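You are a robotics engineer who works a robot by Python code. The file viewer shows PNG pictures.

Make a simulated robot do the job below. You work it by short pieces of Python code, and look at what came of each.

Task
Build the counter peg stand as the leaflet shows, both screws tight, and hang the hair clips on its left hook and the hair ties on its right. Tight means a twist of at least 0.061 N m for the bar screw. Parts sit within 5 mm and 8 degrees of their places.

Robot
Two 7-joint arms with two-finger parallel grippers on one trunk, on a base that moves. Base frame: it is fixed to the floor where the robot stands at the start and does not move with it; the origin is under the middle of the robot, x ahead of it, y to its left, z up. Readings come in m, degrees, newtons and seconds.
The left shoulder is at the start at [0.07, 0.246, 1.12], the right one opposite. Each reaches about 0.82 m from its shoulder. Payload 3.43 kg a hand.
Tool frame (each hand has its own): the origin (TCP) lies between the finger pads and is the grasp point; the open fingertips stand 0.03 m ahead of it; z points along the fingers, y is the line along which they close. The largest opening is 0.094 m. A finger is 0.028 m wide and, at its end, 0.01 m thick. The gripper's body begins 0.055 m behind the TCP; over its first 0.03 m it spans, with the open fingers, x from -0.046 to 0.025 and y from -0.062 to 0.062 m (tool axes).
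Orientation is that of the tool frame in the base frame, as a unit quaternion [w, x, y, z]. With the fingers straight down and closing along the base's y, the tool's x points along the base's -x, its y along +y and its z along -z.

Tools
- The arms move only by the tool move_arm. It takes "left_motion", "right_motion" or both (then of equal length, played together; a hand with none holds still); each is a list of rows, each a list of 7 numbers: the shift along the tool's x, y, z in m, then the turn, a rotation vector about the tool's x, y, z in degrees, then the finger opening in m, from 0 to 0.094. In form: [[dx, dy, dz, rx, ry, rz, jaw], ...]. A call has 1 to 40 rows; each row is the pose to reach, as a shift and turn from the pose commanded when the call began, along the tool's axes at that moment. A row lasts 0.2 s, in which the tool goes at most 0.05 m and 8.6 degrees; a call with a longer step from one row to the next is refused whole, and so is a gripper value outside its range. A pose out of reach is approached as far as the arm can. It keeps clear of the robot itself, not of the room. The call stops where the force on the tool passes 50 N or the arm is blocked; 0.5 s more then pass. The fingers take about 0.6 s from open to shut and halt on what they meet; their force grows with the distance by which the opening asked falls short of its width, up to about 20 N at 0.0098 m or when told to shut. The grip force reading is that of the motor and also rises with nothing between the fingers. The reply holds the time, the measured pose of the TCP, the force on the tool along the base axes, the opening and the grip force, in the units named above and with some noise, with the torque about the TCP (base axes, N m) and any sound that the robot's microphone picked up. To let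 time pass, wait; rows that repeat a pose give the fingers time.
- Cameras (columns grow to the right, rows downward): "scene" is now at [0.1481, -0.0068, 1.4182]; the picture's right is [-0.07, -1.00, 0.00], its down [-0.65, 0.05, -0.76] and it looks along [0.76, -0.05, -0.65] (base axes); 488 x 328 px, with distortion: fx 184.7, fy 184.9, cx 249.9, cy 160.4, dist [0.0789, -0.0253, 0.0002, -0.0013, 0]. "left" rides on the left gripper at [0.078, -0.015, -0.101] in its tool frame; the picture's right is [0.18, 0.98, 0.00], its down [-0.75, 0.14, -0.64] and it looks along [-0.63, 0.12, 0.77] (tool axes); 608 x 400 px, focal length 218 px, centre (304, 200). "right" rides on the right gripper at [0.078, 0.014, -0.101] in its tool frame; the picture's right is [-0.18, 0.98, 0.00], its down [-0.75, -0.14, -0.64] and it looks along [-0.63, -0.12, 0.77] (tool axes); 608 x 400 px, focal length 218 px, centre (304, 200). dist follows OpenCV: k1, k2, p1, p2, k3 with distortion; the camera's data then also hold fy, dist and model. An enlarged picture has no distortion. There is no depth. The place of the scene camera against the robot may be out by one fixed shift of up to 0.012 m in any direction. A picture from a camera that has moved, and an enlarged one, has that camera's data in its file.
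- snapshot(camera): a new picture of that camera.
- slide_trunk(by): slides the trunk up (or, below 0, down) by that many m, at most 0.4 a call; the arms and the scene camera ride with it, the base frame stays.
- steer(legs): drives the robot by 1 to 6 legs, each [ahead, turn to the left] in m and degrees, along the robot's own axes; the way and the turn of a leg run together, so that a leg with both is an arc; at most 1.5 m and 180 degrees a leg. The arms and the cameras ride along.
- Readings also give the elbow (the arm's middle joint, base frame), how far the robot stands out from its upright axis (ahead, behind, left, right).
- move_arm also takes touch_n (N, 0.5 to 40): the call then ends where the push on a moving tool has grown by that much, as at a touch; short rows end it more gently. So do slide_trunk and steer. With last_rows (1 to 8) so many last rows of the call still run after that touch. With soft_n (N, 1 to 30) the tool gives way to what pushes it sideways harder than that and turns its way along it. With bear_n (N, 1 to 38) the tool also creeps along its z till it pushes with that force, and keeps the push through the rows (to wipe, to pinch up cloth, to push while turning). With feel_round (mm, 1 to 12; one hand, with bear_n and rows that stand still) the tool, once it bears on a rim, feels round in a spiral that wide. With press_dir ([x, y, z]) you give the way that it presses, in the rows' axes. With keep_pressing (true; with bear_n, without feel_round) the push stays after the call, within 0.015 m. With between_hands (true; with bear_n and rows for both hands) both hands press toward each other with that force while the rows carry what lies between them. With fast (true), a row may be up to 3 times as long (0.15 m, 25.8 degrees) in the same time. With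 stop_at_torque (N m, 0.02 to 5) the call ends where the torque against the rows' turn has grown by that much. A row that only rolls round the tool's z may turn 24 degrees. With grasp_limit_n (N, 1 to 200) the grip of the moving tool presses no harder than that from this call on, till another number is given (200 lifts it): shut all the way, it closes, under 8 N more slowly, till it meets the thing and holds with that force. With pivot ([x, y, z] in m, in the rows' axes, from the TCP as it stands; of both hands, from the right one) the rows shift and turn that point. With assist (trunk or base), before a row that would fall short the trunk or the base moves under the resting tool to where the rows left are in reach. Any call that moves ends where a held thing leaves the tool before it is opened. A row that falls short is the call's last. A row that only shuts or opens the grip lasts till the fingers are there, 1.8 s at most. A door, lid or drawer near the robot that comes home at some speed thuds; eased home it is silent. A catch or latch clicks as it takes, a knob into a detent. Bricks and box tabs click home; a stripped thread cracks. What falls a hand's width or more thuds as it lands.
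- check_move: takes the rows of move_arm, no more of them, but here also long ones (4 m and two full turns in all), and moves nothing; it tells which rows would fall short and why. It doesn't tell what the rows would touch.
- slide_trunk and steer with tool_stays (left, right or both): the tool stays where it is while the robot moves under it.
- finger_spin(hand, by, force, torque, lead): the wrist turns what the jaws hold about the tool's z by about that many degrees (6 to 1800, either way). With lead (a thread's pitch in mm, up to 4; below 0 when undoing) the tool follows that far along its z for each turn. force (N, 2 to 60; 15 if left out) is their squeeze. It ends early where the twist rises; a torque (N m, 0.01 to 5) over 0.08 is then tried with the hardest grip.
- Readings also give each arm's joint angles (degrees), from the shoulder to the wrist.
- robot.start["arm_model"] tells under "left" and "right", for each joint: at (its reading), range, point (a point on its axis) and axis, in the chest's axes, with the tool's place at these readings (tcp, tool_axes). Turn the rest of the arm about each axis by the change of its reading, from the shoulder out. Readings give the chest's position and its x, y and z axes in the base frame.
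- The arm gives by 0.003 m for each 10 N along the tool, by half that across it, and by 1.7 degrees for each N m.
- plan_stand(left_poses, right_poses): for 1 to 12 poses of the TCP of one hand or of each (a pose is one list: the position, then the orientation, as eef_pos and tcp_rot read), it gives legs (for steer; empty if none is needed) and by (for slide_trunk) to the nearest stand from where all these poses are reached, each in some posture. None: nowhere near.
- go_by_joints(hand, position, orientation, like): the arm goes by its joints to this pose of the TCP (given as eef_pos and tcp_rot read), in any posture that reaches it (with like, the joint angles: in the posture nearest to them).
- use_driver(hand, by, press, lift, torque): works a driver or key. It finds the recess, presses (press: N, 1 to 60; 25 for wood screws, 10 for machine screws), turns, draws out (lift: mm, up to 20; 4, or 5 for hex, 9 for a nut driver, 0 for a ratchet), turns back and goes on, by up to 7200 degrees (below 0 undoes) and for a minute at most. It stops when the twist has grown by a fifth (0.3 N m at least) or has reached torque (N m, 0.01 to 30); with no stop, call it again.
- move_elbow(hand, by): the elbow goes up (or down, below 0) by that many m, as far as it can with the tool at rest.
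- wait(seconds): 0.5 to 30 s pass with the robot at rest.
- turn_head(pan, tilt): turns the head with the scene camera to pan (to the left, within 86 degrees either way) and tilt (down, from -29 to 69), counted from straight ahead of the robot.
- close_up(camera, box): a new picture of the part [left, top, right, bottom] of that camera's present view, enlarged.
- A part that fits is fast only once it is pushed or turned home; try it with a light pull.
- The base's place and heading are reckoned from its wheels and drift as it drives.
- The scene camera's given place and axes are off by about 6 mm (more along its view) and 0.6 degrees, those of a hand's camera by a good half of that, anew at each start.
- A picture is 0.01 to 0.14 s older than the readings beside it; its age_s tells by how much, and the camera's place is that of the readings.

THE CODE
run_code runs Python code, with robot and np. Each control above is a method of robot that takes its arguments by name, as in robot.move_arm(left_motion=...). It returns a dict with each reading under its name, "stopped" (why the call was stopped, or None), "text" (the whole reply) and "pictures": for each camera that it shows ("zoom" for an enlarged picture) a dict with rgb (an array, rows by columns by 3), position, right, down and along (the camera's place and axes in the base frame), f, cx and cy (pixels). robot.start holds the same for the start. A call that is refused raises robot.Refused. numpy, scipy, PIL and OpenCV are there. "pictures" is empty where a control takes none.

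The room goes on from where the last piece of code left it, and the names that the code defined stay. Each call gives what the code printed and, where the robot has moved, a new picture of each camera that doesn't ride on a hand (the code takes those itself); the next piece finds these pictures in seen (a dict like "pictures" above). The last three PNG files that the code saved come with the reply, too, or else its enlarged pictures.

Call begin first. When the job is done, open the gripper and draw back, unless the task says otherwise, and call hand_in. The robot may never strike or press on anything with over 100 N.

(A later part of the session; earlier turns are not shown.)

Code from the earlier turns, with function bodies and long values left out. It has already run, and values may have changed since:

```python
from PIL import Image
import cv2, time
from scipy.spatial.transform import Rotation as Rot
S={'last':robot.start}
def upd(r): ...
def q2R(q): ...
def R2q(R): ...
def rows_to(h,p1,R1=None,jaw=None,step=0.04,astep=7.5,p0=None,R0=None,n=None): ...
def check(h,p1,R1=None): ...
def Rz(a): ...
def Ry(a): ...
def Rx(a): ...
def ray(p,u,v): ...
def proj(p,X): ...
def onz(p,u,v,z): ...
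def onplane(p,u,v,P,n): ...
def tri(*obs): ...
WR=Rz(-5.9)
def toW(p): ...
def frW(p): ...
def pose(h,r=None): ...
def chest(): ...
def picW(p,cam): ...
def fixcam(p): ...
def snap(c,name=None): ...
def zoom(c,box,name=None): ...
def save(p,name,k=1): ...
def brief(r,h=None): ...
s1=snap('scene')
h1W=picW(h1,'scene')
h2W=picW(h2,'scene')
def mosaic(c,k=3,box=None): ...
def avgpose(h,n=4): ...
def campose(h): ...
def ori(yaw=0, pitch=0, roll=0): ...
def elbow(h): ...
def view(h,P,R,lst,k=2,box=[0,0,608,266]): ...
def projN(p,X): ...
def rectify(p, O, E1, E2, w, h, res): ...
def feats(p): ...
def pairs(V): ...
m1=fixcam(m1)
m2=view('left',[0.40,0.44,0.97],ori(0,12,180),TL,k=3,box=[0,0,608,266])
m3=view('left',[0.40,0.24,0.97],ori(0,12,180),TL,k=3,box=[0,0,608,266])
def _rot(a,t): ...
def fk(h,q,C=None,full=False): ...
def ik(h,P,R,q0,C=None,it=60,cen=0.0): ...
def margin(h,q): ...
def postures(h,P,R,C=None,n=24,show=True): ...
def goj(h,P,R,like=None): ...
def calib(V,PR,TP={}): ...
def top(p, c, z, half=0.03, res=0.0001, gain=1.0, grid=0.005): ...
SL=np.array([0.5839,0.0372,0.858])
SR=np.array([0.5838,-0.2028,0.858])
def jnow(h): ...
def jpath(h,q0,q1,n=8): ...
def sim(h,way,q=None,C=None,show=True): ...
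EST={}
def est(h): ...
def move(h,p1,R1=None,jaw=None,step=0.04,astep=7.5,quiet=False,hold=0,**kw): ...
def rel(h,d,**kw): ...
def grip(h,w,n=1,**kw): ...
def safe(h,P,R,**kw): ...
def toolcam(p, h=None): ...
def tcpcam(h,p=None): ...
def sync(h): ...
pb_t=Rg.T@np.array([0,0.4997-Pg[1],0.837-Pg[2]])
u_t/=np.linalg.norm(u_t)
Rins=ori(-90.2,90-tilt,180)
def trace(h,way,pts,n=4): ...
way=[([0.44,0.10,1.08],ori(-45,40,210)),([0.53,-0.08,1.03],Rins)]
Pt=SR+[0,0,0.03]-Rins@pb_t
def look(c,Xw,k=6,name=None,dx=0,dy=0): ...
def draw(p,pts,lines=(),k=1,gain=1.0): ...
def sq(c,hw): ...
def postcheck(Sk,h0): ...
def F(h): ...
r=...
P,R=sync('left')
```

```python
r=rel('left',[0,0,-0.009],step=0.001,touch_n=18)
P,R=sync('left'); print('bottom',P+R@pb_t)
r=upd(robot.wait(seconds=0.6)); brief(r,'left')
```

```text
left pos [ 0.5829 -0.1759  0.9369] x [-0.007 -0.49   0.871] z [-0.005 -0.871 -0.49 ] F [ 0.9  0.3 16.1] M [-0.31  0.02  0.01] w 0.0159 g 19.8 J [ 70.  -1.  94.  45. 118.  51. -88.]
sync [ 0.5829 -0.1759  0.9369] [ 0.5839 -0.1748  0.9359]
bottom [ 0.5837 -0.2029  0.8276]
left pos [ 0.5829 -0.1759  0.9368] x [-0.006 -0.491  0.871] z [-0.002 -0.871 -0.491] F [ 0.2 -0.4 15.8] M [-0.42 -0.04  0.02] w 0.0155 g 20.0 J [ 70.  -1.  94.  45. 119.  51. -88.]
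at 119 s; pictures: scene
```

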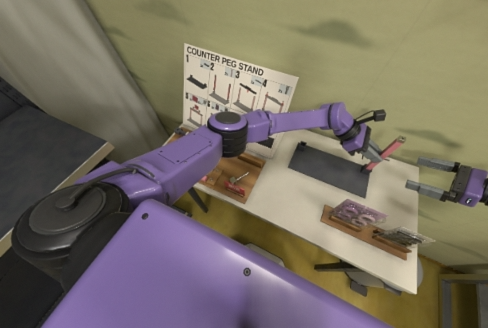

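```python
r=rel('left',[0,0,0.008],step=0.004)
grip('left',0.04)
sync('left')
r=rel('left',[0,0.06,0.035],step=0.02)
safe('left',[0.50,-0.03,1.06],Rins)
a=mosaic('right',2,[0,0,608,266]); save(a,'a.png')
```

```text
left pos [ 0.5841 -0.1767  0.9366] x [-0.002 -0.504  0.864] z [-0.005 -0.864 -0.504] F [-0.4 -0.7  0.5] M [-0.14  0.06  0.01] w 0.0155 g 20.4 J [ 71.  -1.  93.  45. 118.  51. -87.]
left pos [ 0.5847 -0.1765  0.9353] x [-0.002 -0.504  0.864] z [-0.005 -0.864 -0.504] F [0.2 0.5 0.8] M [-0.01  0.01  0.  ] w 0.0405 g 0.0 J [ 71.  -2.  93.  45. 118.  51. -87.]
sync [ 0.5847 -0.1765  0.9353] [ 0.5846 -0.1744  0.937 ]
left pos [ 0.585  -0.116   0.9695] x [-0.002 -0.503  0.864] z [-0.004 -0.864 -0.503] F [-0.7 -0.5  0.4] M [-0.01 -0.01  0.01] w 0.0405 g 0.1 J [ 74.  12.  93.  61. 117.  52. -82.]
left pos [ 0.4982 -0.0347  1.0599] x [-0.002 -0.503  0.864] z [-0.004 -0.864 -0.503] F [ 0.3 -0.1  0.2] M [ 0.03 -0.02 -0.02] w 0.0405 g 0.1 J [ 85.  40.  90. 100. 116.  46. -62.]
   elbow [0.31 0.41 1.17]
at 124 s; pictures: scene, a.png
```

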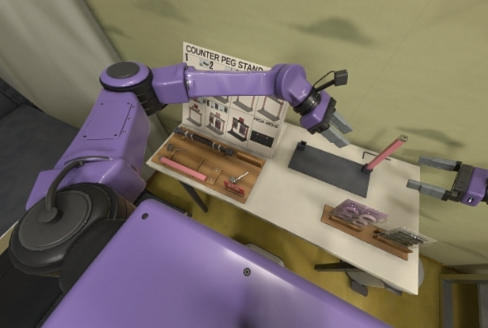

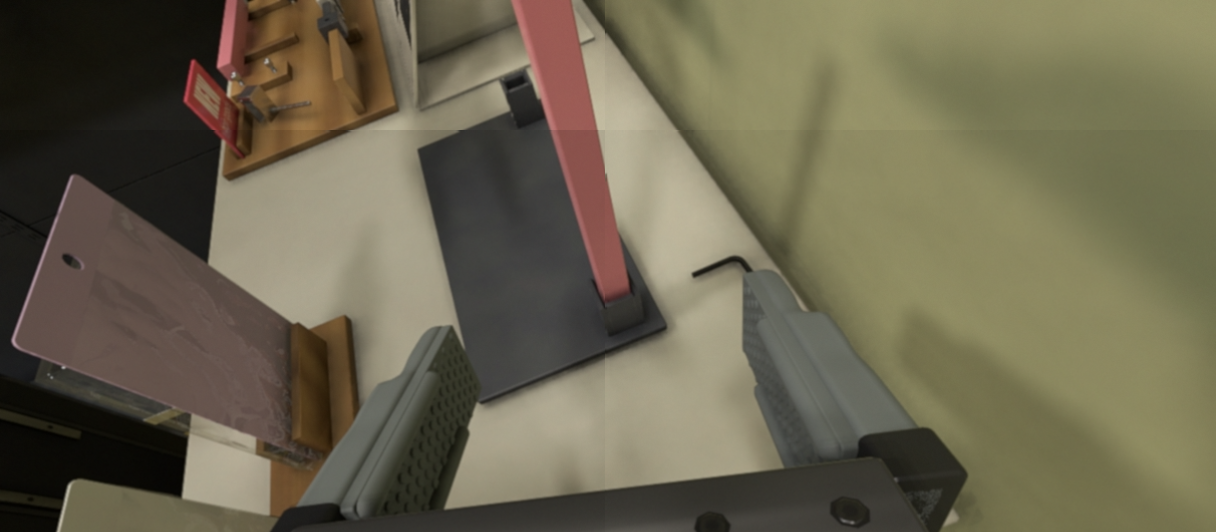

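```python
print('strip',tri((h1W,210/2,181/2),(h2W,549/2,231/2),(s1,229/2,296/2)))
print('edge back',onz(h1W,42/2,443/2,0.992),onz(h2W,0,457/2,0.992))
r=upd(robot.slide_trunk(by=0.05)); EST.clear()
Rn=ori(-90,15,0)
q=sim('left',[([0.42,0.12,1.08],ori(-90,30,90)),([0.33,0.33,1.03],Rn),([0.299,0.41,0.868],Rn),([0.33,0.33,1.03],Rn),([0.42,0.15,1.08],ori(-45,45,90)),([0.56,0.037,0.98],ori(0,75,180))])
postures('left',[0.299,0.41,0.868],Rn); postures('left',[0.56,0.037,0.94],ori(0,75,180)); postures('left',[0.584,0.06,0.94],ori(-90,75,180))
```

```text
strip (array([0.2438, 0.5663, 0.9599]), array([4.7, 3.9, 1.8]))
edge back [-0.1013  0.5696  0.992 ] [-0.4519  0.5794  0.992 ]
[0.42 0.12 1.08] [107.  62.  72. 123.  94.  68.  35.] err 0.0000 m 21 elbow [0.23 0.49 1.28]
[0.33 0.33 1.03] [107. 104.  69. 136.  67.  98.  92.] err 0.0000 m 7 elbow [0.03 0.53 1.22]
[0.299 0.41  0.868] [ 97. 106.  50. 120.  67.  69.  82.] err 0.0000 m 9 elbow [0.01 0.53 1.21]
[0.33 0.33 1.03] [104. 104.  72. 136.  68.  97.  92.] err 0.0000 m 8 elbow [0.03 0.53 1.22]
[0.42 0.15 1.08] [106.  80.  68. 143.  55.  49. 104.] err 0.0045 m 0 elbow [0.15 0.53 1.25]
[0.56  0.037 0.98 ] [ 92.  16.  52. 105. -27.  99.  95.] err 0.0000 m 2 elbow [0.36 0.3  1.23]
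   [ 79. 103.  65. 120. -73. -63. -61.] m 24 elbow [0.03 0.53 1.24]
   [ 116.    7.  -36.  120. -112.   50.  -30.] m 24 elbow [0.34 0.3  1.34]
   [ 86. 104.  59. 120.  71.  65.  84.] m 24 elbow [0.02 0.53 1.23]
   [ 146.   51.  -28.  120.  -25.  -20. -107.] m 24 elbow [0.19 0.48 1.37]
   [153.  59. -30. 120. 121.  26.  78.] m 17 elbow [0.16 0.5  1.35]
   [ 58.  26.  82. 100. -48.  92.  75.] m 44 elbow [0.3  0.35 1.09]
   [ 102.   -3.   32.  100. -135.  -95.   -3.] m 20 elbow [0.36 0.21 1.27]
   [ 17.  15. 127. 100. 154. -68. -91.] m 10 elbow [0.17 0.3  0.97]
   [ 83.  26.  52.  60.  42. -67.  73.] m 49 elbow [0.34 0.35 1.19]
   [ 92.  16.  29.  60.  71. -76.  65.] m 39 elbow [0.35 0.31 1.22]
   [  52.   30.  113.   59.  121.   72. -118.] m 34 elbow [0.29 0.37 1.09]
at 125 s; pictures: scene
```

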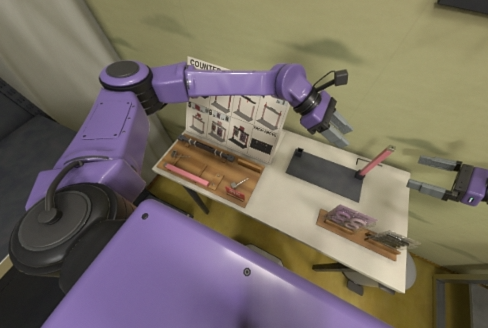

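```python
safe('left',[0.42,0.12,1.08],ori(-90,30,90),jaw=0.034)
safe('left',[0.33,0.36,1.0],Rn)
safe('left',[0.299,0.41,0.925],Rn)
g1=mosaic('left',3,[200,0,404,266]); save(g1,'a.png')
```

```text
left pos [0.4184 0.1197 1.0817] x [1.    0.01  0.002] z [ 0.007 -0.499 -0.867] F [-0.6 -0.4  0.3] M [-0.01 -0.   -0.04] w 0.0346 g 0.1 J [116.  60.  63. 124.  99.  64.  36.]
   elbow [0.23 0.48 1.3 ]
left pos [0.3284 0.3607 0.9984] x [-0.002  0.966 -0.26 ] z [-0.002 -0.26  -0.966] F [-0.4 -0.  -0.2] M [-0.02 -0.02  0.03] w 0.0346 g 0.0 J [119. 109.  53. 132.  60. 100.  84.]
   elbow [0.02 0.53 1.19]
left pos [0.3019 0.4149 0.9256] x [ 0.006  0.966 -0.257] z [ 0.003 -0.257 -0.966] F [-1.5  0.8 -0.6] M [-0.    0.01  0.  ] w 0.0346 g 0.1 J [112. 116.  48. 125.  58.  90.  74.]
   elbow [-0.02  0.51  1.18]
at 132 s; pictures: scene, a.png
```

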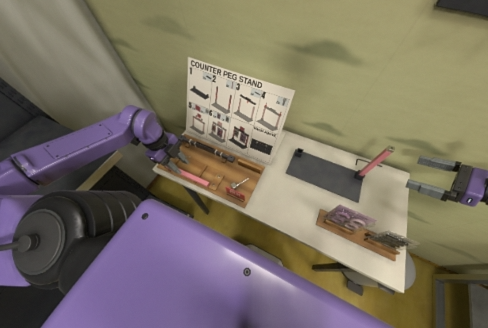

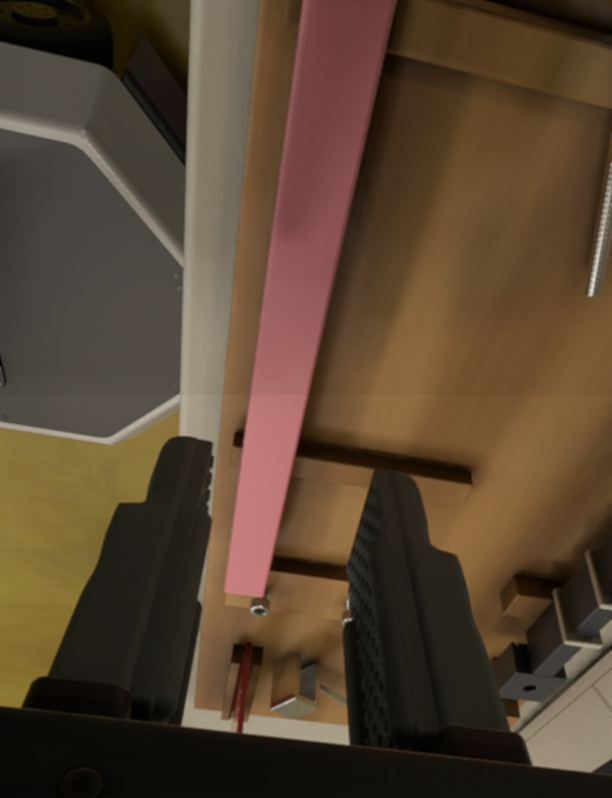

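```python
print(tri((g1,224,593),(m1,757,62),(m3,692,668)),tri((g1,265,597),(m1,757,122),(m3,696,633)))
for z in [0.851,0.853]:
    print([onz(g1,u,v,z) for u,v in [(303,0),(395,0),(224,593),(265,597)]])
    print([onz(m1,u,v,z) for u,v in [(1323,202),(1299,248),(757,62),(757,122)]])
print('rail',tri((g1,471,487),(m1,883,334)),tri((g1,466,500),(m1,906,337)))
sync('left'); print(fk('left',jnow('left'))[0])
safe('left',[0.299,0.41,0.90],Rn,step=0.02); sync('left')
```

```text
(array([0.2905, 0.3055, 0.8522]), array([0.5, 0.6, 0.4])) (array([0.3067, 0.305 , 0.8506]), array([1. , 1.4, 1. ]))
[array([0.2915, 0.4856, 0.851 ]), array([0.3073, 0.4886, 0.851 ]), array([0.2907, 0.3029, 0.851 ]), array([0.3071, 0.3039, 0.851 ])]
[array([0.2918, 0.5054, 0.851 ]), array([0.3068, 0.5052, 0.851 ]), array([0.2901, 0.3056, 0.851 ]), array([0.3056, 0.3061, 0.851 ])]
[array([0.2915, 0.486 , 0.853 ]), array([0.3071, 0.489 , 0.853 ]), array([0.2907, 0.3058, 0.853 ]), array([0.3069, 0.3068, 0.853 ])]
[array([0.2917, 0.5042, 0.853 ]), array([0.3066, 0.5041, 0.853 ]), array([0.29  , 0.3059, 0.853 ]), array([0.3054, 0.3065, 0.853 ])]
rail (array([0.3742, 0.3588, 0.8282]), array([0.8, 0.8])) (array([0.3676, 0.3678, 0.8447]), array([0.3, 0.3]))
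sync [0.3019 0.4149 0.9256] [0.3028 0.4145 0.9264]
[0.3007 0.4151 0.9245]
left pos [0.2966 0.4084 0.9011] x [-0.006  0.965 -0.261] z [-0.003 -0.261 -0.965] F [ 0.2 -0.3  0.4] M [-0.    0.01  0.02] w 0.0346 g 0.0 J [113. 115.  43. 124.  58.  85.  77.]
   elbow [-0.02  0.52  1.18]
sync [0.2966 0.4084 0.9011] [0.2978 0.4077 0.9006]
at 133 s; pictures: scene
```

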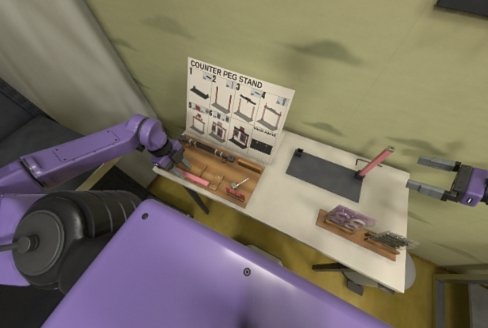

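```python
Rn=ori(-90.25,15,0)
safe('left',[0.299,0.41,0.88],Rn,step=0.01,hold=2); sync('left')
r=move('left',[0.299,0.41,0.865],Rn,step=0.003,touch_n=4); sync('left')
grip('left',0.0)
Pg,Rg=sync('left')
g3=mosaic('left',3,[200,0,404,266])
r=rel('left',[0,0,0.03],step=0.01)
r=rel('left',[0.02,-0.03,0.07],step=0.03)
g4=mosaic('left',3,[200,0,404,266])
Image.fromarray(np.hstack([g3['rgb'],g4['rgb']])).save('a.png')
```

```text
left pos [0.2976 0.4105 0.8789] x [ 0.004  0.966 -0.257] z [ 0.    -0.257 -0.966] F [-0.3 -0.2 -0.3] M [ 0.02  0.   -0.02] w 0.0346 g 0.0 J [115. 114.  38. 121.  58.  80.  78.]
   elbow [-0.01  0.52  1.18]
sync [0.2976 0.4105 0.8789] [0.2979 0.4094 0.8788]
left pos [0.2998 0.4078 0.8656] x [ 0.005  0.966 -0.257] z [-0.    -0.257 -0.966] F [ 0.2 -1.  -0.6] M [-0.02  0.02  0.01] w 0.0346 g 0.1 J [116. 112.  34. 120.  59.  77.  79.]
sync [0.2998 0.4078 0.8656] [0.302  0.4095 0.8664]
left pos [0.2998 0.4078 0.8657] x [ 0.005  0.966 -0.26 ] z [ 0.    -0.26  -0.966] F [-0.4 -0.3  0.3] M [0.02 0.   0.02] w 0.0154 g 19.9 J [116. 112.  34. 119.  59.  77.  79.]
sync [0.2998 0.4078 0.8657] [0.3019 0.4094 0.8663]
left pos [0.3019 0.4085 0.895 ] x [ 0.005  0.966 -0.257] z [-0.    -0.257 -0.966] F [-0.5  0.6 -1.9] M [-0.03 -0.   -0.02] w 0.0155 g 20.1 J [114. 114.  41. 123.  58.  83.  77.]
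left pos [0.3206 0.3779 0.9616] x [ 0.005  0.966 -0.257] z [-0.    -0.257 -0.966] F [ 0.2 -0.2 -1.3] M [0.02 0.03 0.01] w 0.0155 g 20.4 J [116. 112.  50. 129.  58.  94.  81.]
at 138 s; pictures: scene, a.png
```

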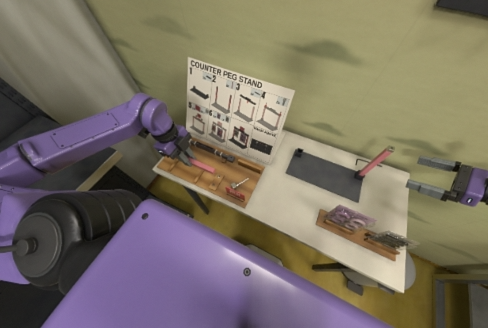

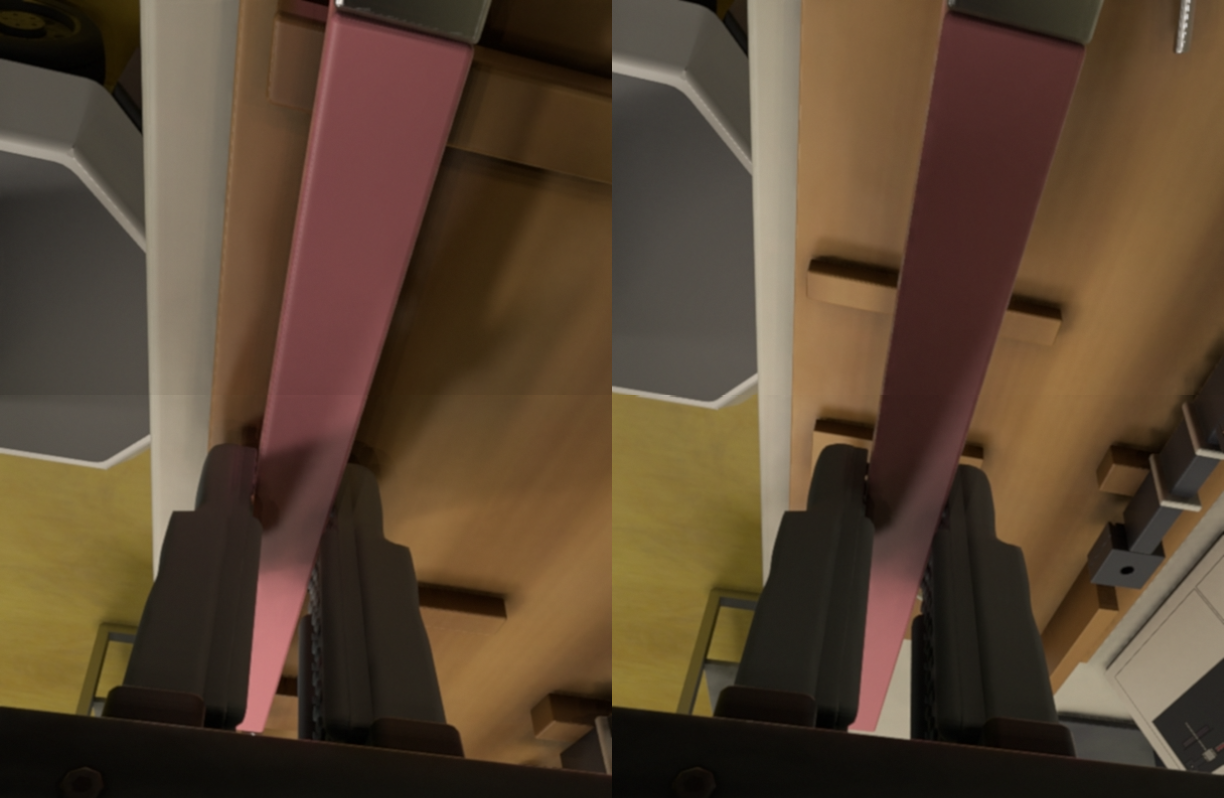

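```python
pb_t=Rg.T@np.array([0,0.3055-Pg[1],0.8445-Pg[2]]); pb_t[1]=0
u_t=Rg.T@np.array([0,1.,0]); u_t[1]=0; u_t/=np.linalg.norm(u_t); tilt=np.degrees(np.arctan2(-u_t[2],u_t[0])); print(pb_t,u_t,tilt)
Rins=ori(-0.2,90-tilt,180); print(Rins@u_t, SL+[0,0,0.02]-Rins@pb_t)
way=[([0.42,0.20,1.05],ori(-90,30,0)),([0.47,0.06,1.06],ori(-75,75,100)),([0.54,0.037,1.02],ori(-20,75,180)),(SL+[0,0,0.03]-Rins@pb_t,Rins)]
way=[([0.42,0.20,1.05],ori(-90,30,0)),([0.48,0.04,1.06],ori(-55,50,90)),(SL+[0,0,0.04]-Rins@pb_t,Rins)]
trace('left',way,[pb_t,pb_t+0.2*u_t,[0.1,0,-0.1],[0,0,-0.19]])
sim('left',way)
```

```text
[-0.094   0.      0.0474] [ 0.9661  0.     -0.2581] 14.954767915457213
[0. 0. 1.] [0.5624 0.0373 0.9811]
   [0.345 0.229 0.969] [0.346 0.429 0.956] [0.346 0.46  1.046] [0.345 0.394 1.164]
   [0.37  0.184 0.998] [0.371 0.382 0.972] [0.371 0.42  1.06 ] [0.37  0.361 1.181]
   [0.395 0.139 1.027] [0.395 0.335 0.988] [0.395 0.378 1.073] [0.395 0.328 1.198]
   [0.42  0.095 1.056] [0.42  0.288 1.004] [0.42  0.337 1.087] [0.42  0.295 1.215]
   [0.417 0.056 1.055] [0.46  0.246 1.011] [0.448 0.295 1.092] [0.41  0.255 1.215]
   [0.415 0.021 1.05 ] [0.498 0.201 1.023] [0.474 0.252 1.101] [0.401 0.22  1.209]
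   [ 0.417 -0.012  1.041] [0.532 0.151 1.041] [0.498 0.207 1.112] [0.396 0.188 1.198]
   [ 0.424 -0.044  1.03 ] [0.559 0.1   1.063] [0.518 0.16  1.124] [0.397 0.159 1.182]
   [ 0.457 -0.033  0.982] [0.575 0.095 1.081] [0.518 0.138 1.145] [0.386 0.124 1.171]
   [ 0.496 -0.014  0.943] [0.583 0.082 1.096] [0.511 0.108 1.154] [0.378 0.089 1.145]
   [0.539 0.01  0.914] [0.585 0.062 1.102] [0.501 0.073 1.147] [0.374 0.059 1.103]
   [0.584 0.037 0.898] [0.584 0.037 1.098] [0.492 0.038 1.124] [0.379 0.038 1.05 ]
[0.42 0.2  1.05] [117.  72.  55. 122.  97.  68. 110.] err 0.0000 m 14 elbow [0.18 0.52 1.28]
[0.48 0.04 1.06] [102.  51.  67. 125.  51.  33. 118.] err 0.0000 m 17 elbow [0.27 0.46 1.27]
[0.562 0.037 1.001] [ 96.  15.  51. 107. -23.  98.  97.] err 0.0000 m 19 elbow [0.36 0.3  1.26]
at 138 s; pictures: none, as the robot has not moved
```

```python
safe('right',[0.52,-0.30,0.99],ori(75,65,180))
way[1]=([0.465,0.03,1.06],ori(-55,50,90))
for P,R in way: safe('left',P,R,hold=2)
sync('left')
safe('left',SL+[0,0,0.008]-Rins@pb_t,Rins,step=0.01,hold=2); sync('left')
a,b,c=postcheck(SL,0.008)
```

```text
right pos [ 0.5199 -0.299   0.9925] x [0.108 0.404 0.908] z [ 0.238  0.877 -0.418] F [0.7 0.4 0.1] M [-0.02  0.01  0.02] w 0.0943 g 0.0 J [  70.   74.   86.   88.  143.   64. -119.]
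   elbow [ 0.17 -0.51  1.21]
left pos [0.4193 0.2015 1.053 ] x [ 0.     0.866 -0.499] z [-0.003 -0.499 -0.866] F [ 0.2  0.6 -1.5] M [ 0.   -0.02  0.  ] w 0.0155 g 20.0 J [122.  72.  50. 123.  99.  67. 109.]
   elbow [0.17 0.51 1.29]
left pos [0.4634 0.0297 1.0627] x [ 0.819  0.573 -0.002] z [ 0.438 -0.628 -0.643] F [ 0.6 -0.  -1.2] M [ 0.   -0.01  0.01] w 0.0155 g 19.8 J [111.  48.  58. 128.  46.  30. 131.]
   elbow [0.28 0.45 1.31]
left pos [0.5635 0.036  1.0001] x [0.251 0.001 0.968] z [ 0.968 -0.006 -0.251] F [ 0.3 -0.4 -1.7] M [-0.02  0.06  0.  ] w 0.0155 g 20.3 J [111.  -1.  35. 107.  -7.  92. 118.]
   elbow [0.35 0.23 1.32]
sync [0.5635 0.036  1.0001] [0.5646 0.036  0.9996]
left pos [0.562  0.038  0.9697] x [ 0.265 -0.002  0.964] z [ 0.964 -0.004 -0.265] F [-0.   0.1 -0.9] M [ 0.03  0.02 -0.03] w 0.0155 g 19.9 J [107.  -3.  33. 104.  -8.  92. 120.]
   elbow [0.35 0.22 1.3 ]
sync [0.562  0.038  0.9697] [0.5627 0.0377 0.9685]
at 148 s; pictures: scene, a.png, b.png, c.png
```

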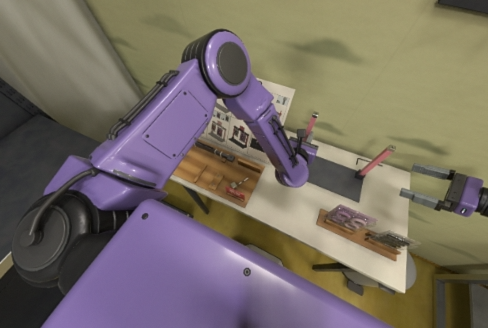

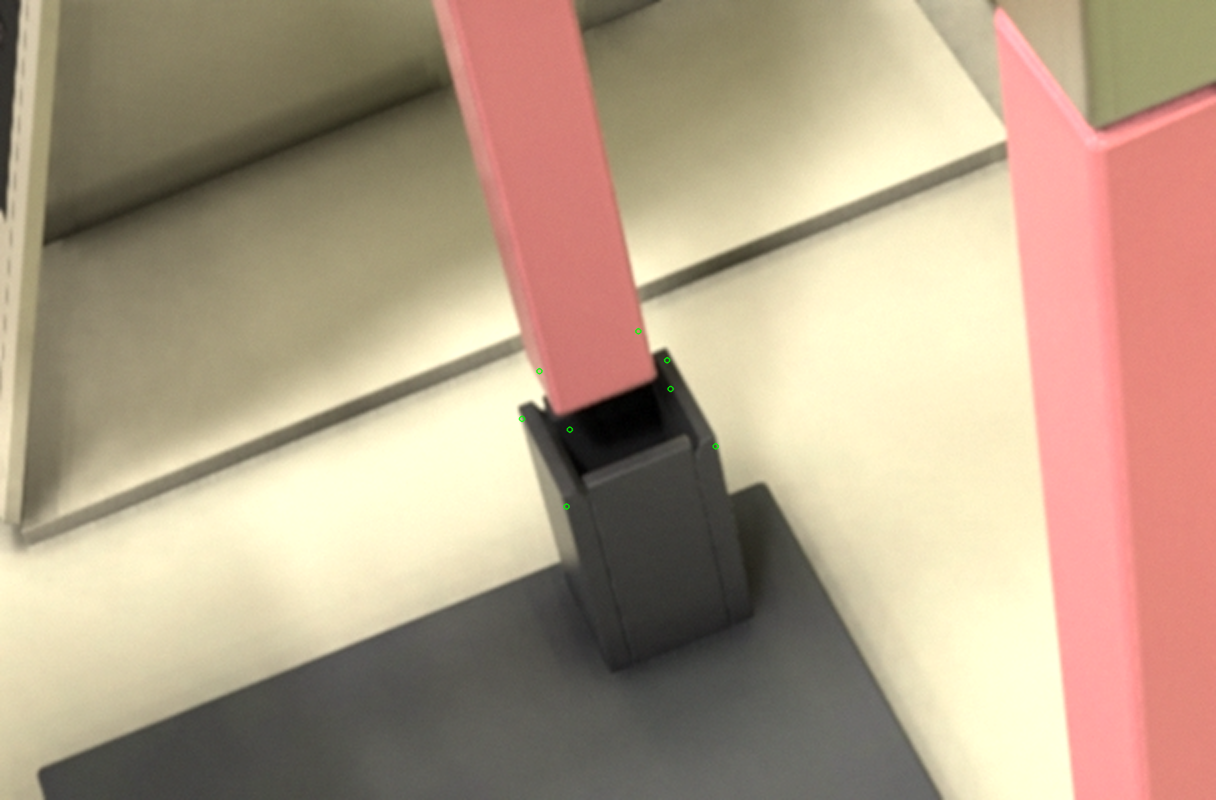

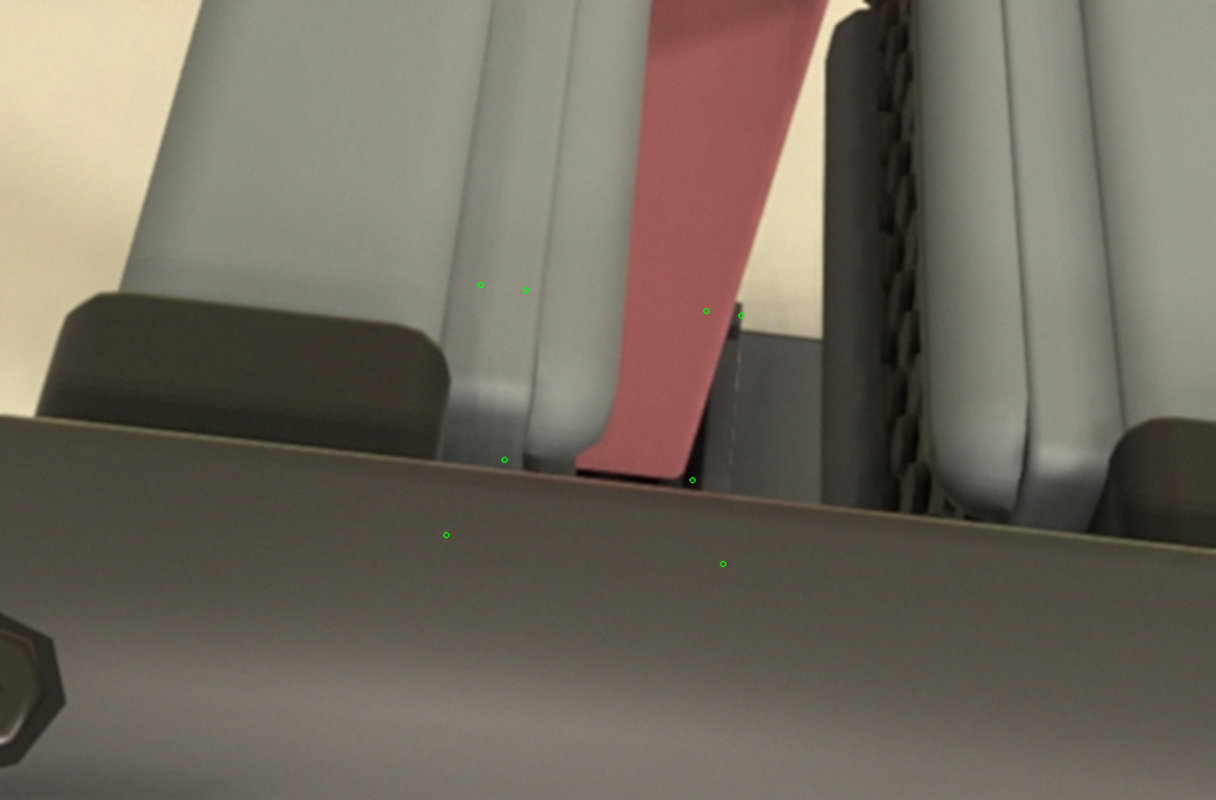

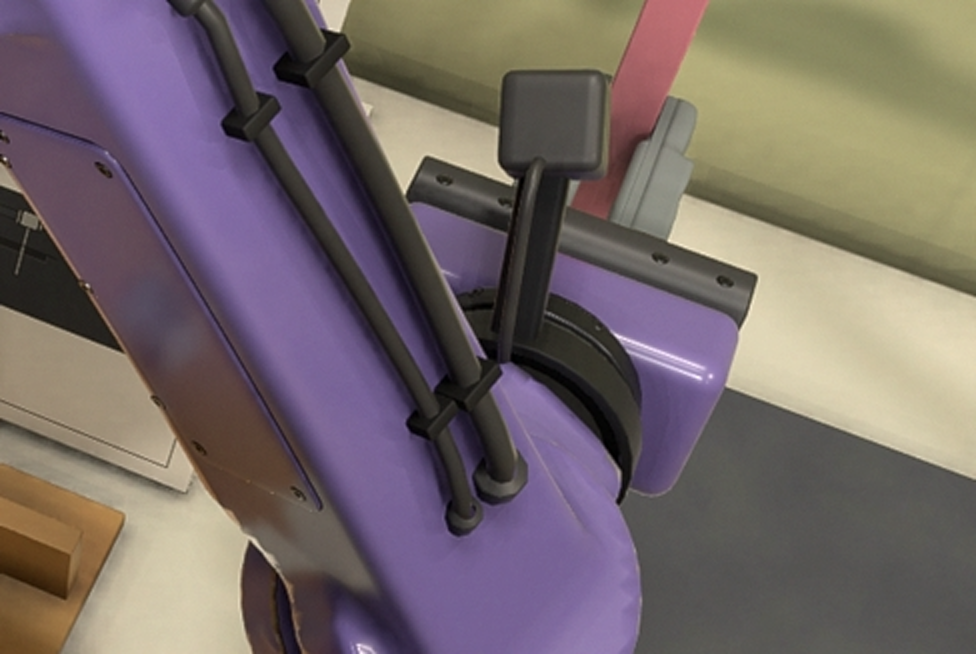

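```python
P,R=est('left'); b=P+R@pb_t; print(b)
move('left',b+[0.0015,-0.0008,0]-Rins@pb_t,Rins,hold=1)
r=rel('left',[0,0,-0.018],step=0.002,touch_n=5)
if not r['stopped']:
    r=rel('left',[0,0,-0.026],step=0.002,touch_n=6)
P,R=sync('left'); print('bottom',P+R@pb_t)
a=look('right',SL+[0,0,0.005],k=4,name='a.png')
```

```text
[0.5832 0.0378 0.8658]
left pos [0.5632 0.036  0.9699] x [0.257 0.001 0.966] z [ 0.966 -0.006 -0.257] F [-0.1  0.7 -1.1] M [ 0.02  0.02 -0.03] w 0.0155 g 20.2 J [107.  -3.  33. 103.  -9.  93. 120.]
left pos [0.5624 0.0366 0.9529] x [0.254 0.001 0.967] z [ 0.967 -0.006 -0.254] F [-0.3  0.7 -1.2] M [0.04 0.   0.03] w 0.0155 g 19.9 J [104.  -4.  32. 101. -10.  93. 121.]
left pos [0.5633 0.0369 0.9319] x [0.254 0.001 0.967] z [ 0.967 -0.006 -0.254] F [-0.1  0.2  0.4] M [0.01 0.   0.  ] w 0.0155 g 20.3 J [101.  -5.  31.  98. -11.  94. 122.]
STOPPED: stopped in row 14 (left hand): the force on the tool changed by as much as was asked; the commanded pose now lies on the row's line, as far along as the tool got
  > stopped in row 14 (left hand): the force on the tool changed by as much as was asked; the commanded pose now lies on the row's line, as far along as the tool got
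sync [0.5633 0.0369 0.9319] [0.5621 0.0369 0.931 ]
bottom [0.5847 0.0365 0.8284]
at 154 s; pictures: scene, a.png
```

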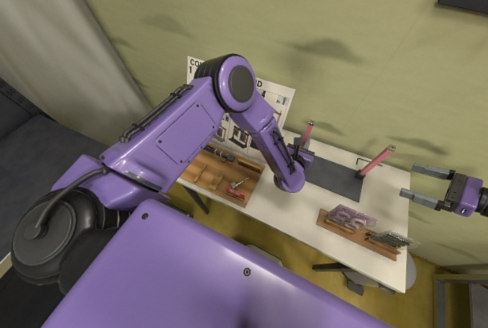

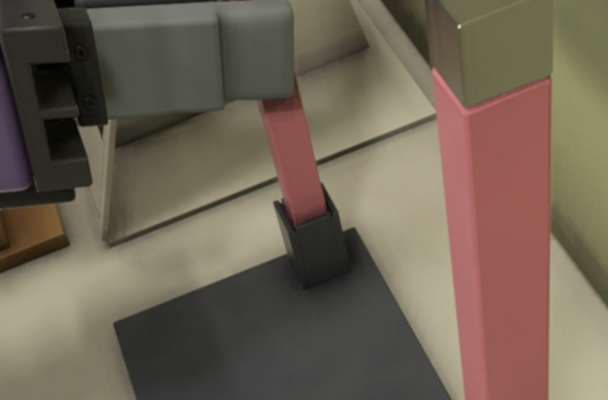

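```python
r=rel('left',[0,0,-0.008],step=0.001,touch_n=18)
P,R=sync('left'); print('bottom',P+R@pb_t)
r=rel('left',[0,0,0.007],step=0.004)
grip('left',0.04); sync('left')
r=rel('left',[-0.05,0,0.03],step=0.02)
safe('left',[0.50,0.037,1.09],ori(0,50,180))
safe('left',[0.54,0.02,1.10],ori(-20,25,160),hold=2)
safe('right',[0.55,-0.26,1.10],ori(60,35,180),hold=2)
TLp=np.array([0.584,0.037,1.028]); TRp=np.array([0.584,-0.203,1.028])
k1=look('left',TLp); k2=look('right',TRp); k3=look('left',TRp); k4=look('right',TLp)
ims=[draw(k,sq(c,0.008)) for k,c in [(k1,TLp),(k2,TRp),(k3,TRp),(k4,TLp)]]
Image.fromarray(np.vstack([np.hstack(ims[:2]),np.hstack(ims[2:])])).save('a.png')
```

```text
left pos [0.5628 0.0352 0.9289] x [0.236 0.002 0.972] z [ 0.972 -0.004 -0.236] F [ 0.8  0.3 14.4] M [ 0.11 -0.27 -0.01] w 0.0159 g 19.7 J [100.  -6.  30.  97. -12.  95. 122.]
sync [0.5628 0.0352 0.9289] [0.5625 0.0366 0.9283]
bottom [0.5865 0.0356 0.826 ]
left pos [0.563  0.0358 0.9292] x [0.249 0.002 0.969] z [ 0.969 -0.004 -0.249] F [ 1.2 -0.9  0.1] M [-0.05 -0.2  -0.01] w 0.0158 g 20.0 J [100.  -5.  30.  98. -12.  94. 122.]
left pos [0.562  0.0372 0.9297] x [0.258 0.    0.966] z [ 0.966 -0.004 -0.258] F [-1.1 -1.   0.2] M [ 0.   -0.01  0.01] w 0.0403 g 0.0 J [100.  -5.  31.  98. -12.  94. 122.]
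sync [0.562  0.0372 0.9297] [0.5612 0.0363 0.9293]
left pos [0.5126 0.0361 0.9602] x [0.258 0.    0.966] z [ 0.966 -0.004 -0.258] F [ 0.6 -0.8 -0.3] M [ 0.   -0.01  0.  ] w 0.0403 g 0.1 J [107.  -6.  32. 111. -11. 103. 120.]
left pos [0.5006 0.0384 1.0891] x [ 0.64  -0.002  0.769] z [ 0.769  0.003 -0.64 ] F [ 1.   0.  -0.1] M [ 0.01 -0.02 -0.01] w 0.0403 g 0.0 J [126.  19.  54. 122.  32.  78.  94.]
   elbow [0.31 0.31 1.39]
left pos [0.5382 0.0202 1.1007] x [0.918 0.027 0.395] z [ 0.395 -0.147 -0.907] F [-0.7 -1.2  0.2] M [-0.01 -0.    0.04] w 0.0403 g 0.1 J [117.  24.  66. 102.  72.  69.  58.]
   elbow [0.32 0.34 1.35]
right pos [ 0.5509 -0.262   1.1009] x [0.406 0.711 0.574] z [ 0.282  0.5   -0.819] F [-0.2 -0.2 -0.3] M [-0.    0.02 -0.03] w 0.0943 g 0.0 J [100.  70.  81. 102.  93.  70. -53.]
   elbow [ 0.2  -0.51  1.26]
at 163 s; pictures: scene, a.png
```

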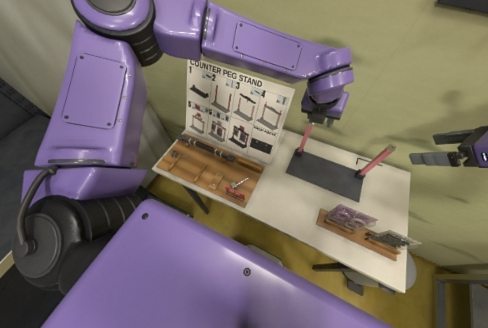

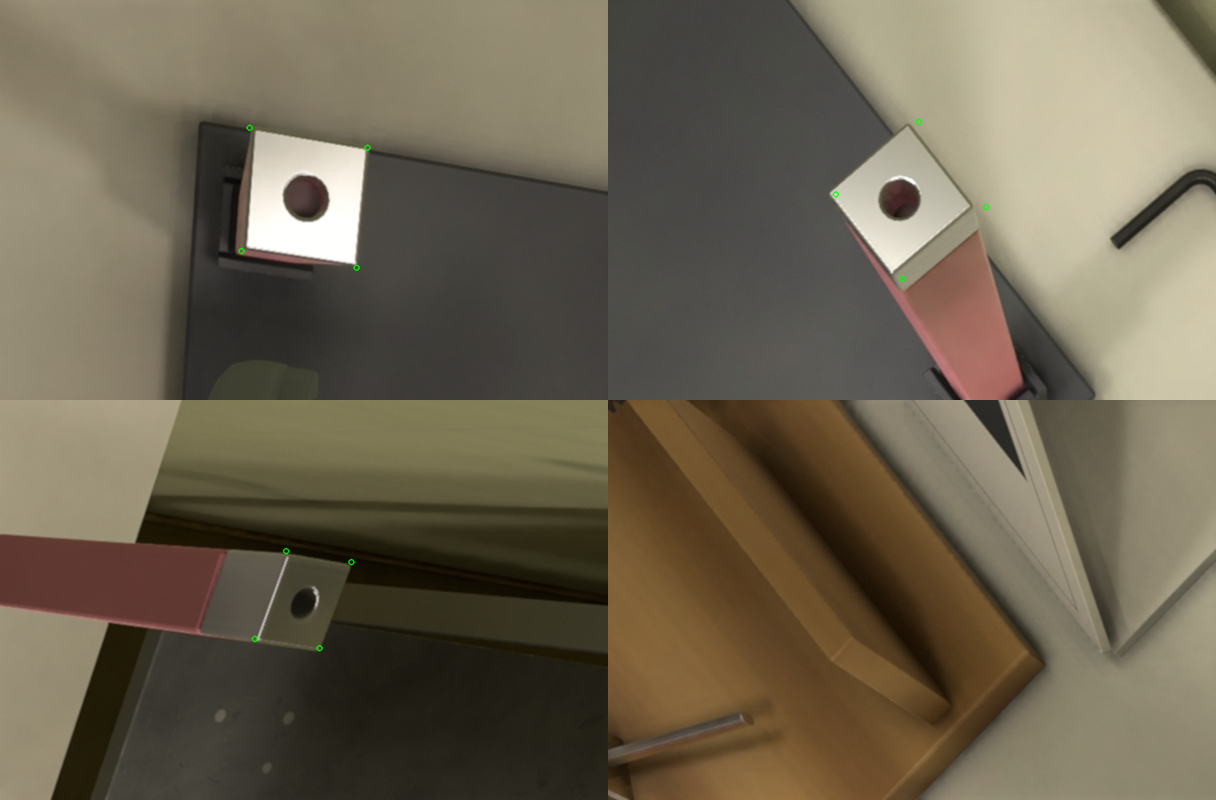

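```python
print(tri((k2,291,198),(k3,305,202))); print(onz(k1,306,197,1.028))
Rb=ori(-90.36,20,0)
print(sim('left',[([0.43,0.2,1.08],ori(-90,20,45)),([0.431,0.40,0.96],Rb),([0.431,0.40,0.875],Rb),([0.45,0.2,1.10],Rb),([0.584,-0.08,1.045],Rb)]))
safe('left',[0.44,0.18,1.10],ori(-90,20,45),jaw=0.03)
safe('left',[0.4316,0.40,0.97],Rb,hold=2)
g1=mosaic('left',3,[200,0,404,266]); save(g1,'a.png')
```

```text
(array([ 0.5833, -0.2019,  1.0292]), array([0.4, 0.4]))
[0.5843 0.0368 1.028 ]
[0.43 0.2  1.08] [115.  68.  66. 121.  87.  82.  69.] err 0.0000 m 23 elbow [0.2  0.5  1.29]
[0.431 0.4   0.96 ] [105.  86.  58. 103.  84.  81.  77.] err 0.0000 m 24 elbow [0.12 0.53 1.24]
[0.431 0.4   0.875] [95. 79. 53. 96. 94. 64. 77.] err 0.0000 m 44 elbow [0.15 0.53 1.23]
[0.45 0.2  1.1 ] [114.  65.  70. 116.  88.  86. 111.] err 0.0000 m 28 elbow [0.21 0.5  1.29]
[ 0.584 -0.08   1.045] [ 95.   3.  78.  57.  92.  80. 116.] err 0.0000 m 26 elbow [0.36 0.23 1.26]
[ 95.269    2.9096  77.6633  56.9013  91.5796  79.5556 116.3412]
left pos [0.4384 0.1783 1.0978] x [ 0.704  0.669 -0.238] z [ 0.006 -0.34  -0.94 ] F [-0.4  0.5  0.9] M [-0.01 -0.   -0.01] w 0.0295 g 0.0 J [118.  63.  65. 119.  91.  81.  72.]
   elbow [0.21 0.49 1.3 ]
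left pos [0.4333 0.3987 0.9677] x [ 0.003  0.94  -0.342] z [-0.01  -0.342 -0.94 ] F [ 0.2 -0.4 -0.1] M [ 0.05 -0.01  0.02] w 0.0295 g 0.1 J [113.  86.  51. 104.  85.  82.  78.]
   elbow [0.12 0.53 1.24]
at 168 s; pictures: scene, a.png
```

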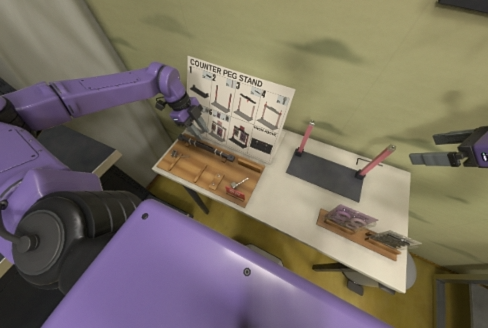

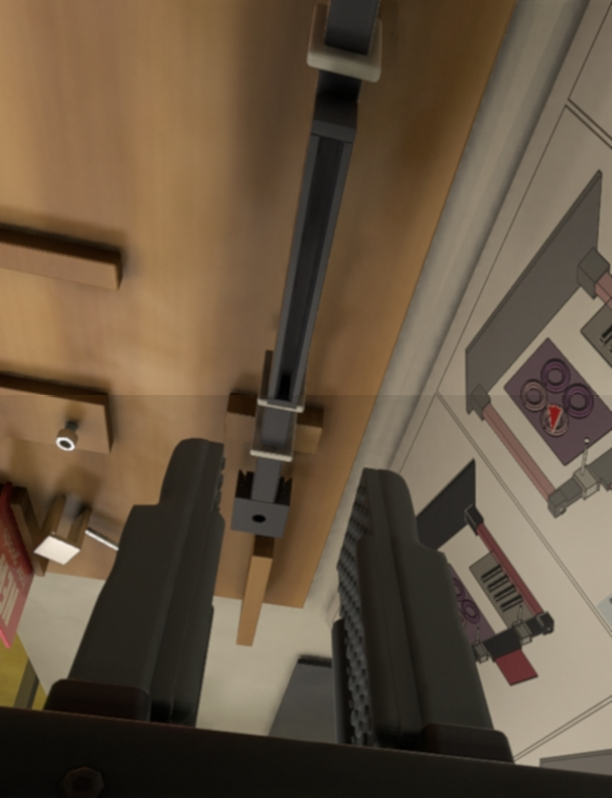

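```python
print('holder L near',tri((g1,313,119),(m2,899,372),(m1,1038,524)))
print('holder L far',tri((g1,355,126),(m2,902,339),(m1,1034,541)))
print('holder R near',tri((m2,1152,423),(m3,503,305),(m1,853,495)))
print('holder R far',tri((m2,1162,388),(m3,503,266),(m1,853,511)))
print('hole R',tri((g1,259,518),(m2,1345,438),(m3,782,334)))
print('block R',[onz(m3,u,v,0.863) for u,v in [(747,288),(826,298),(818,379),(743,368)]])
ims=[]
for p in [m1,m2]:
    im,ok=rectify(p,[0.456,0.54,0.863],[0,-1,0],[-1,0,0],0.29,0.05,0.0002); ims.append(im)
im,ok=rectify(m1,[0.426,0.54,0.885],[0,-1,0],[0,0,-1],0.29,0.06,0.0002); ims.append(im)
Image.fromarray(np.clip(np.vstack(ims)*1.6,0,255).astype(np.uint8)).save('a.png')
```

```text
holder L near (array([0.4272, 0.4391, 0.8741]), array([0.8, 0.4, 0.6]))
holder L far (array([0.4365, 0.4399, 0.8742]), array([0.7, 0.5, 0.4]))
holder R near (array([0.4265, 0.3551, 0.8762]), array([0.4, 0.4, 0.3]))
holder R far (array([0.4367, 0.3554, 0.8736]), array([0.9, 0.3, 1.1]))
hole R (array([0.4307, 0.2778, 0.862 ]), array([0.4, 0.5, 0.3]))
block R [array([0.4423, 0.2893, 0.863 ]), array([0.4437, 0.2654, 0.863 ]), array([0.4194, 0.2652, 0.863 ]), array([0.4187, 0.2892, 0.863 ])]
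at 168 s; pictures: a.png
```

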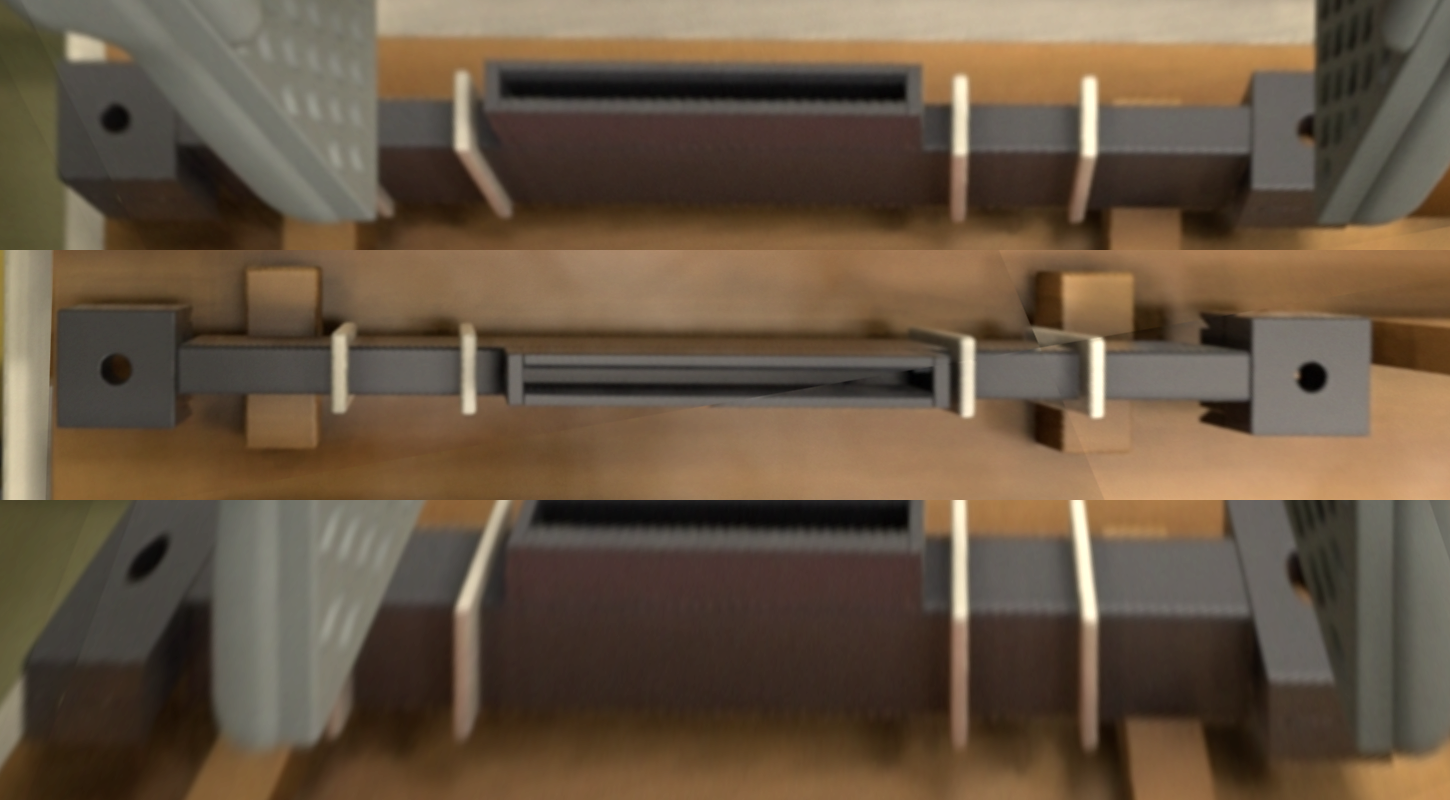

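```python
sync('left')
safe('left',[0.4316,0.403,0.915],Rb,step=0.02,hold=2); sync('left')
r=move('left',[0.4316,0.403,0.875],Rb,step=0.004,touch_n=4); sync('left')
grip('left',0.0)
Pg,Rg=sync('left')
g3=mosaic('left',3,[200,0,404,266])
r=rel('left',[0,0,0.03],step=0.01)
r=rel('left',[0,-0.02,0.07],step=0.03)
g4=mosaic('left',3,[200,0,404,266])
Image.fromarray(np.hstack([g3['rgb'],g4['rgb']])).save('a.png')
```

```text
sync [0.4333 0.3987 0.9677] [0.4339 0.3993 0.9687]
left pos [0.4283 0.4037 0.9188] x [ 0.007  0.938 -0.347] z [ 0.004 -0.347 -0.938] F [ 1.2 -1.1 -0.2] M [-0.03  0.05  0.03] w 0.0295 g 0.0 J [108.  83.  48. 100.  90.  71.  77.]
   elbow [0.13 0.53 1.24]
sync [0.4283 0.4037 0.9188] [0.4299 0.4049 0.9174]
left pos [0.4341 0.4019 0.8733] x [ 0.007  0.941 -0.338] z [-0.003 -0.338 -0.941] F [0.7 0.9 0.2] M [0.02 0.   0.  ] w 0.0295 g 0.0 J [101.  77.  46.  96.  96.  62.  77.]
sync [0.4341 0.4019 0.8733] [0.4359 0.4021 0.8749]
left pos [0.4339 0.4022 0.8733] x [ 0.006  0.941 -0.338] z [-0.003 -0.338 -0.941] F [0.3 0.5 1.1] M [-0.01  0.01 -0.01] w 0.0139 g 20.3 J [101.  77.  46.  95.  96.  62.  77.]
sync [0.4339 0.4022 0.8733] [0.4358 0.4024 0.8749]
left pos [0.4342 0.4028 0.9038] x [ 0.007  0.941 -0.338] z [-0.003 -0.338 -0.941] F [-0.4  0.4 -1.5] M [0.02 0.   0.01] w 0.0139 g 20.3 J [106.  80.  46.  99.  92.  68.  77.]
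left pos [0.4339 0.3817 0.9737] x [ 0.006  0.941 -0.338] z [-0.003 -0.338 -0.941] F [-0.4  1.1 -1.9] M [-0.02 -0.01  0.  ] w 0.0139 g 20.1 J [115.  85.  50. 106.  84.  81.  81.]
at 174 s; pictures: scene, a.png
```

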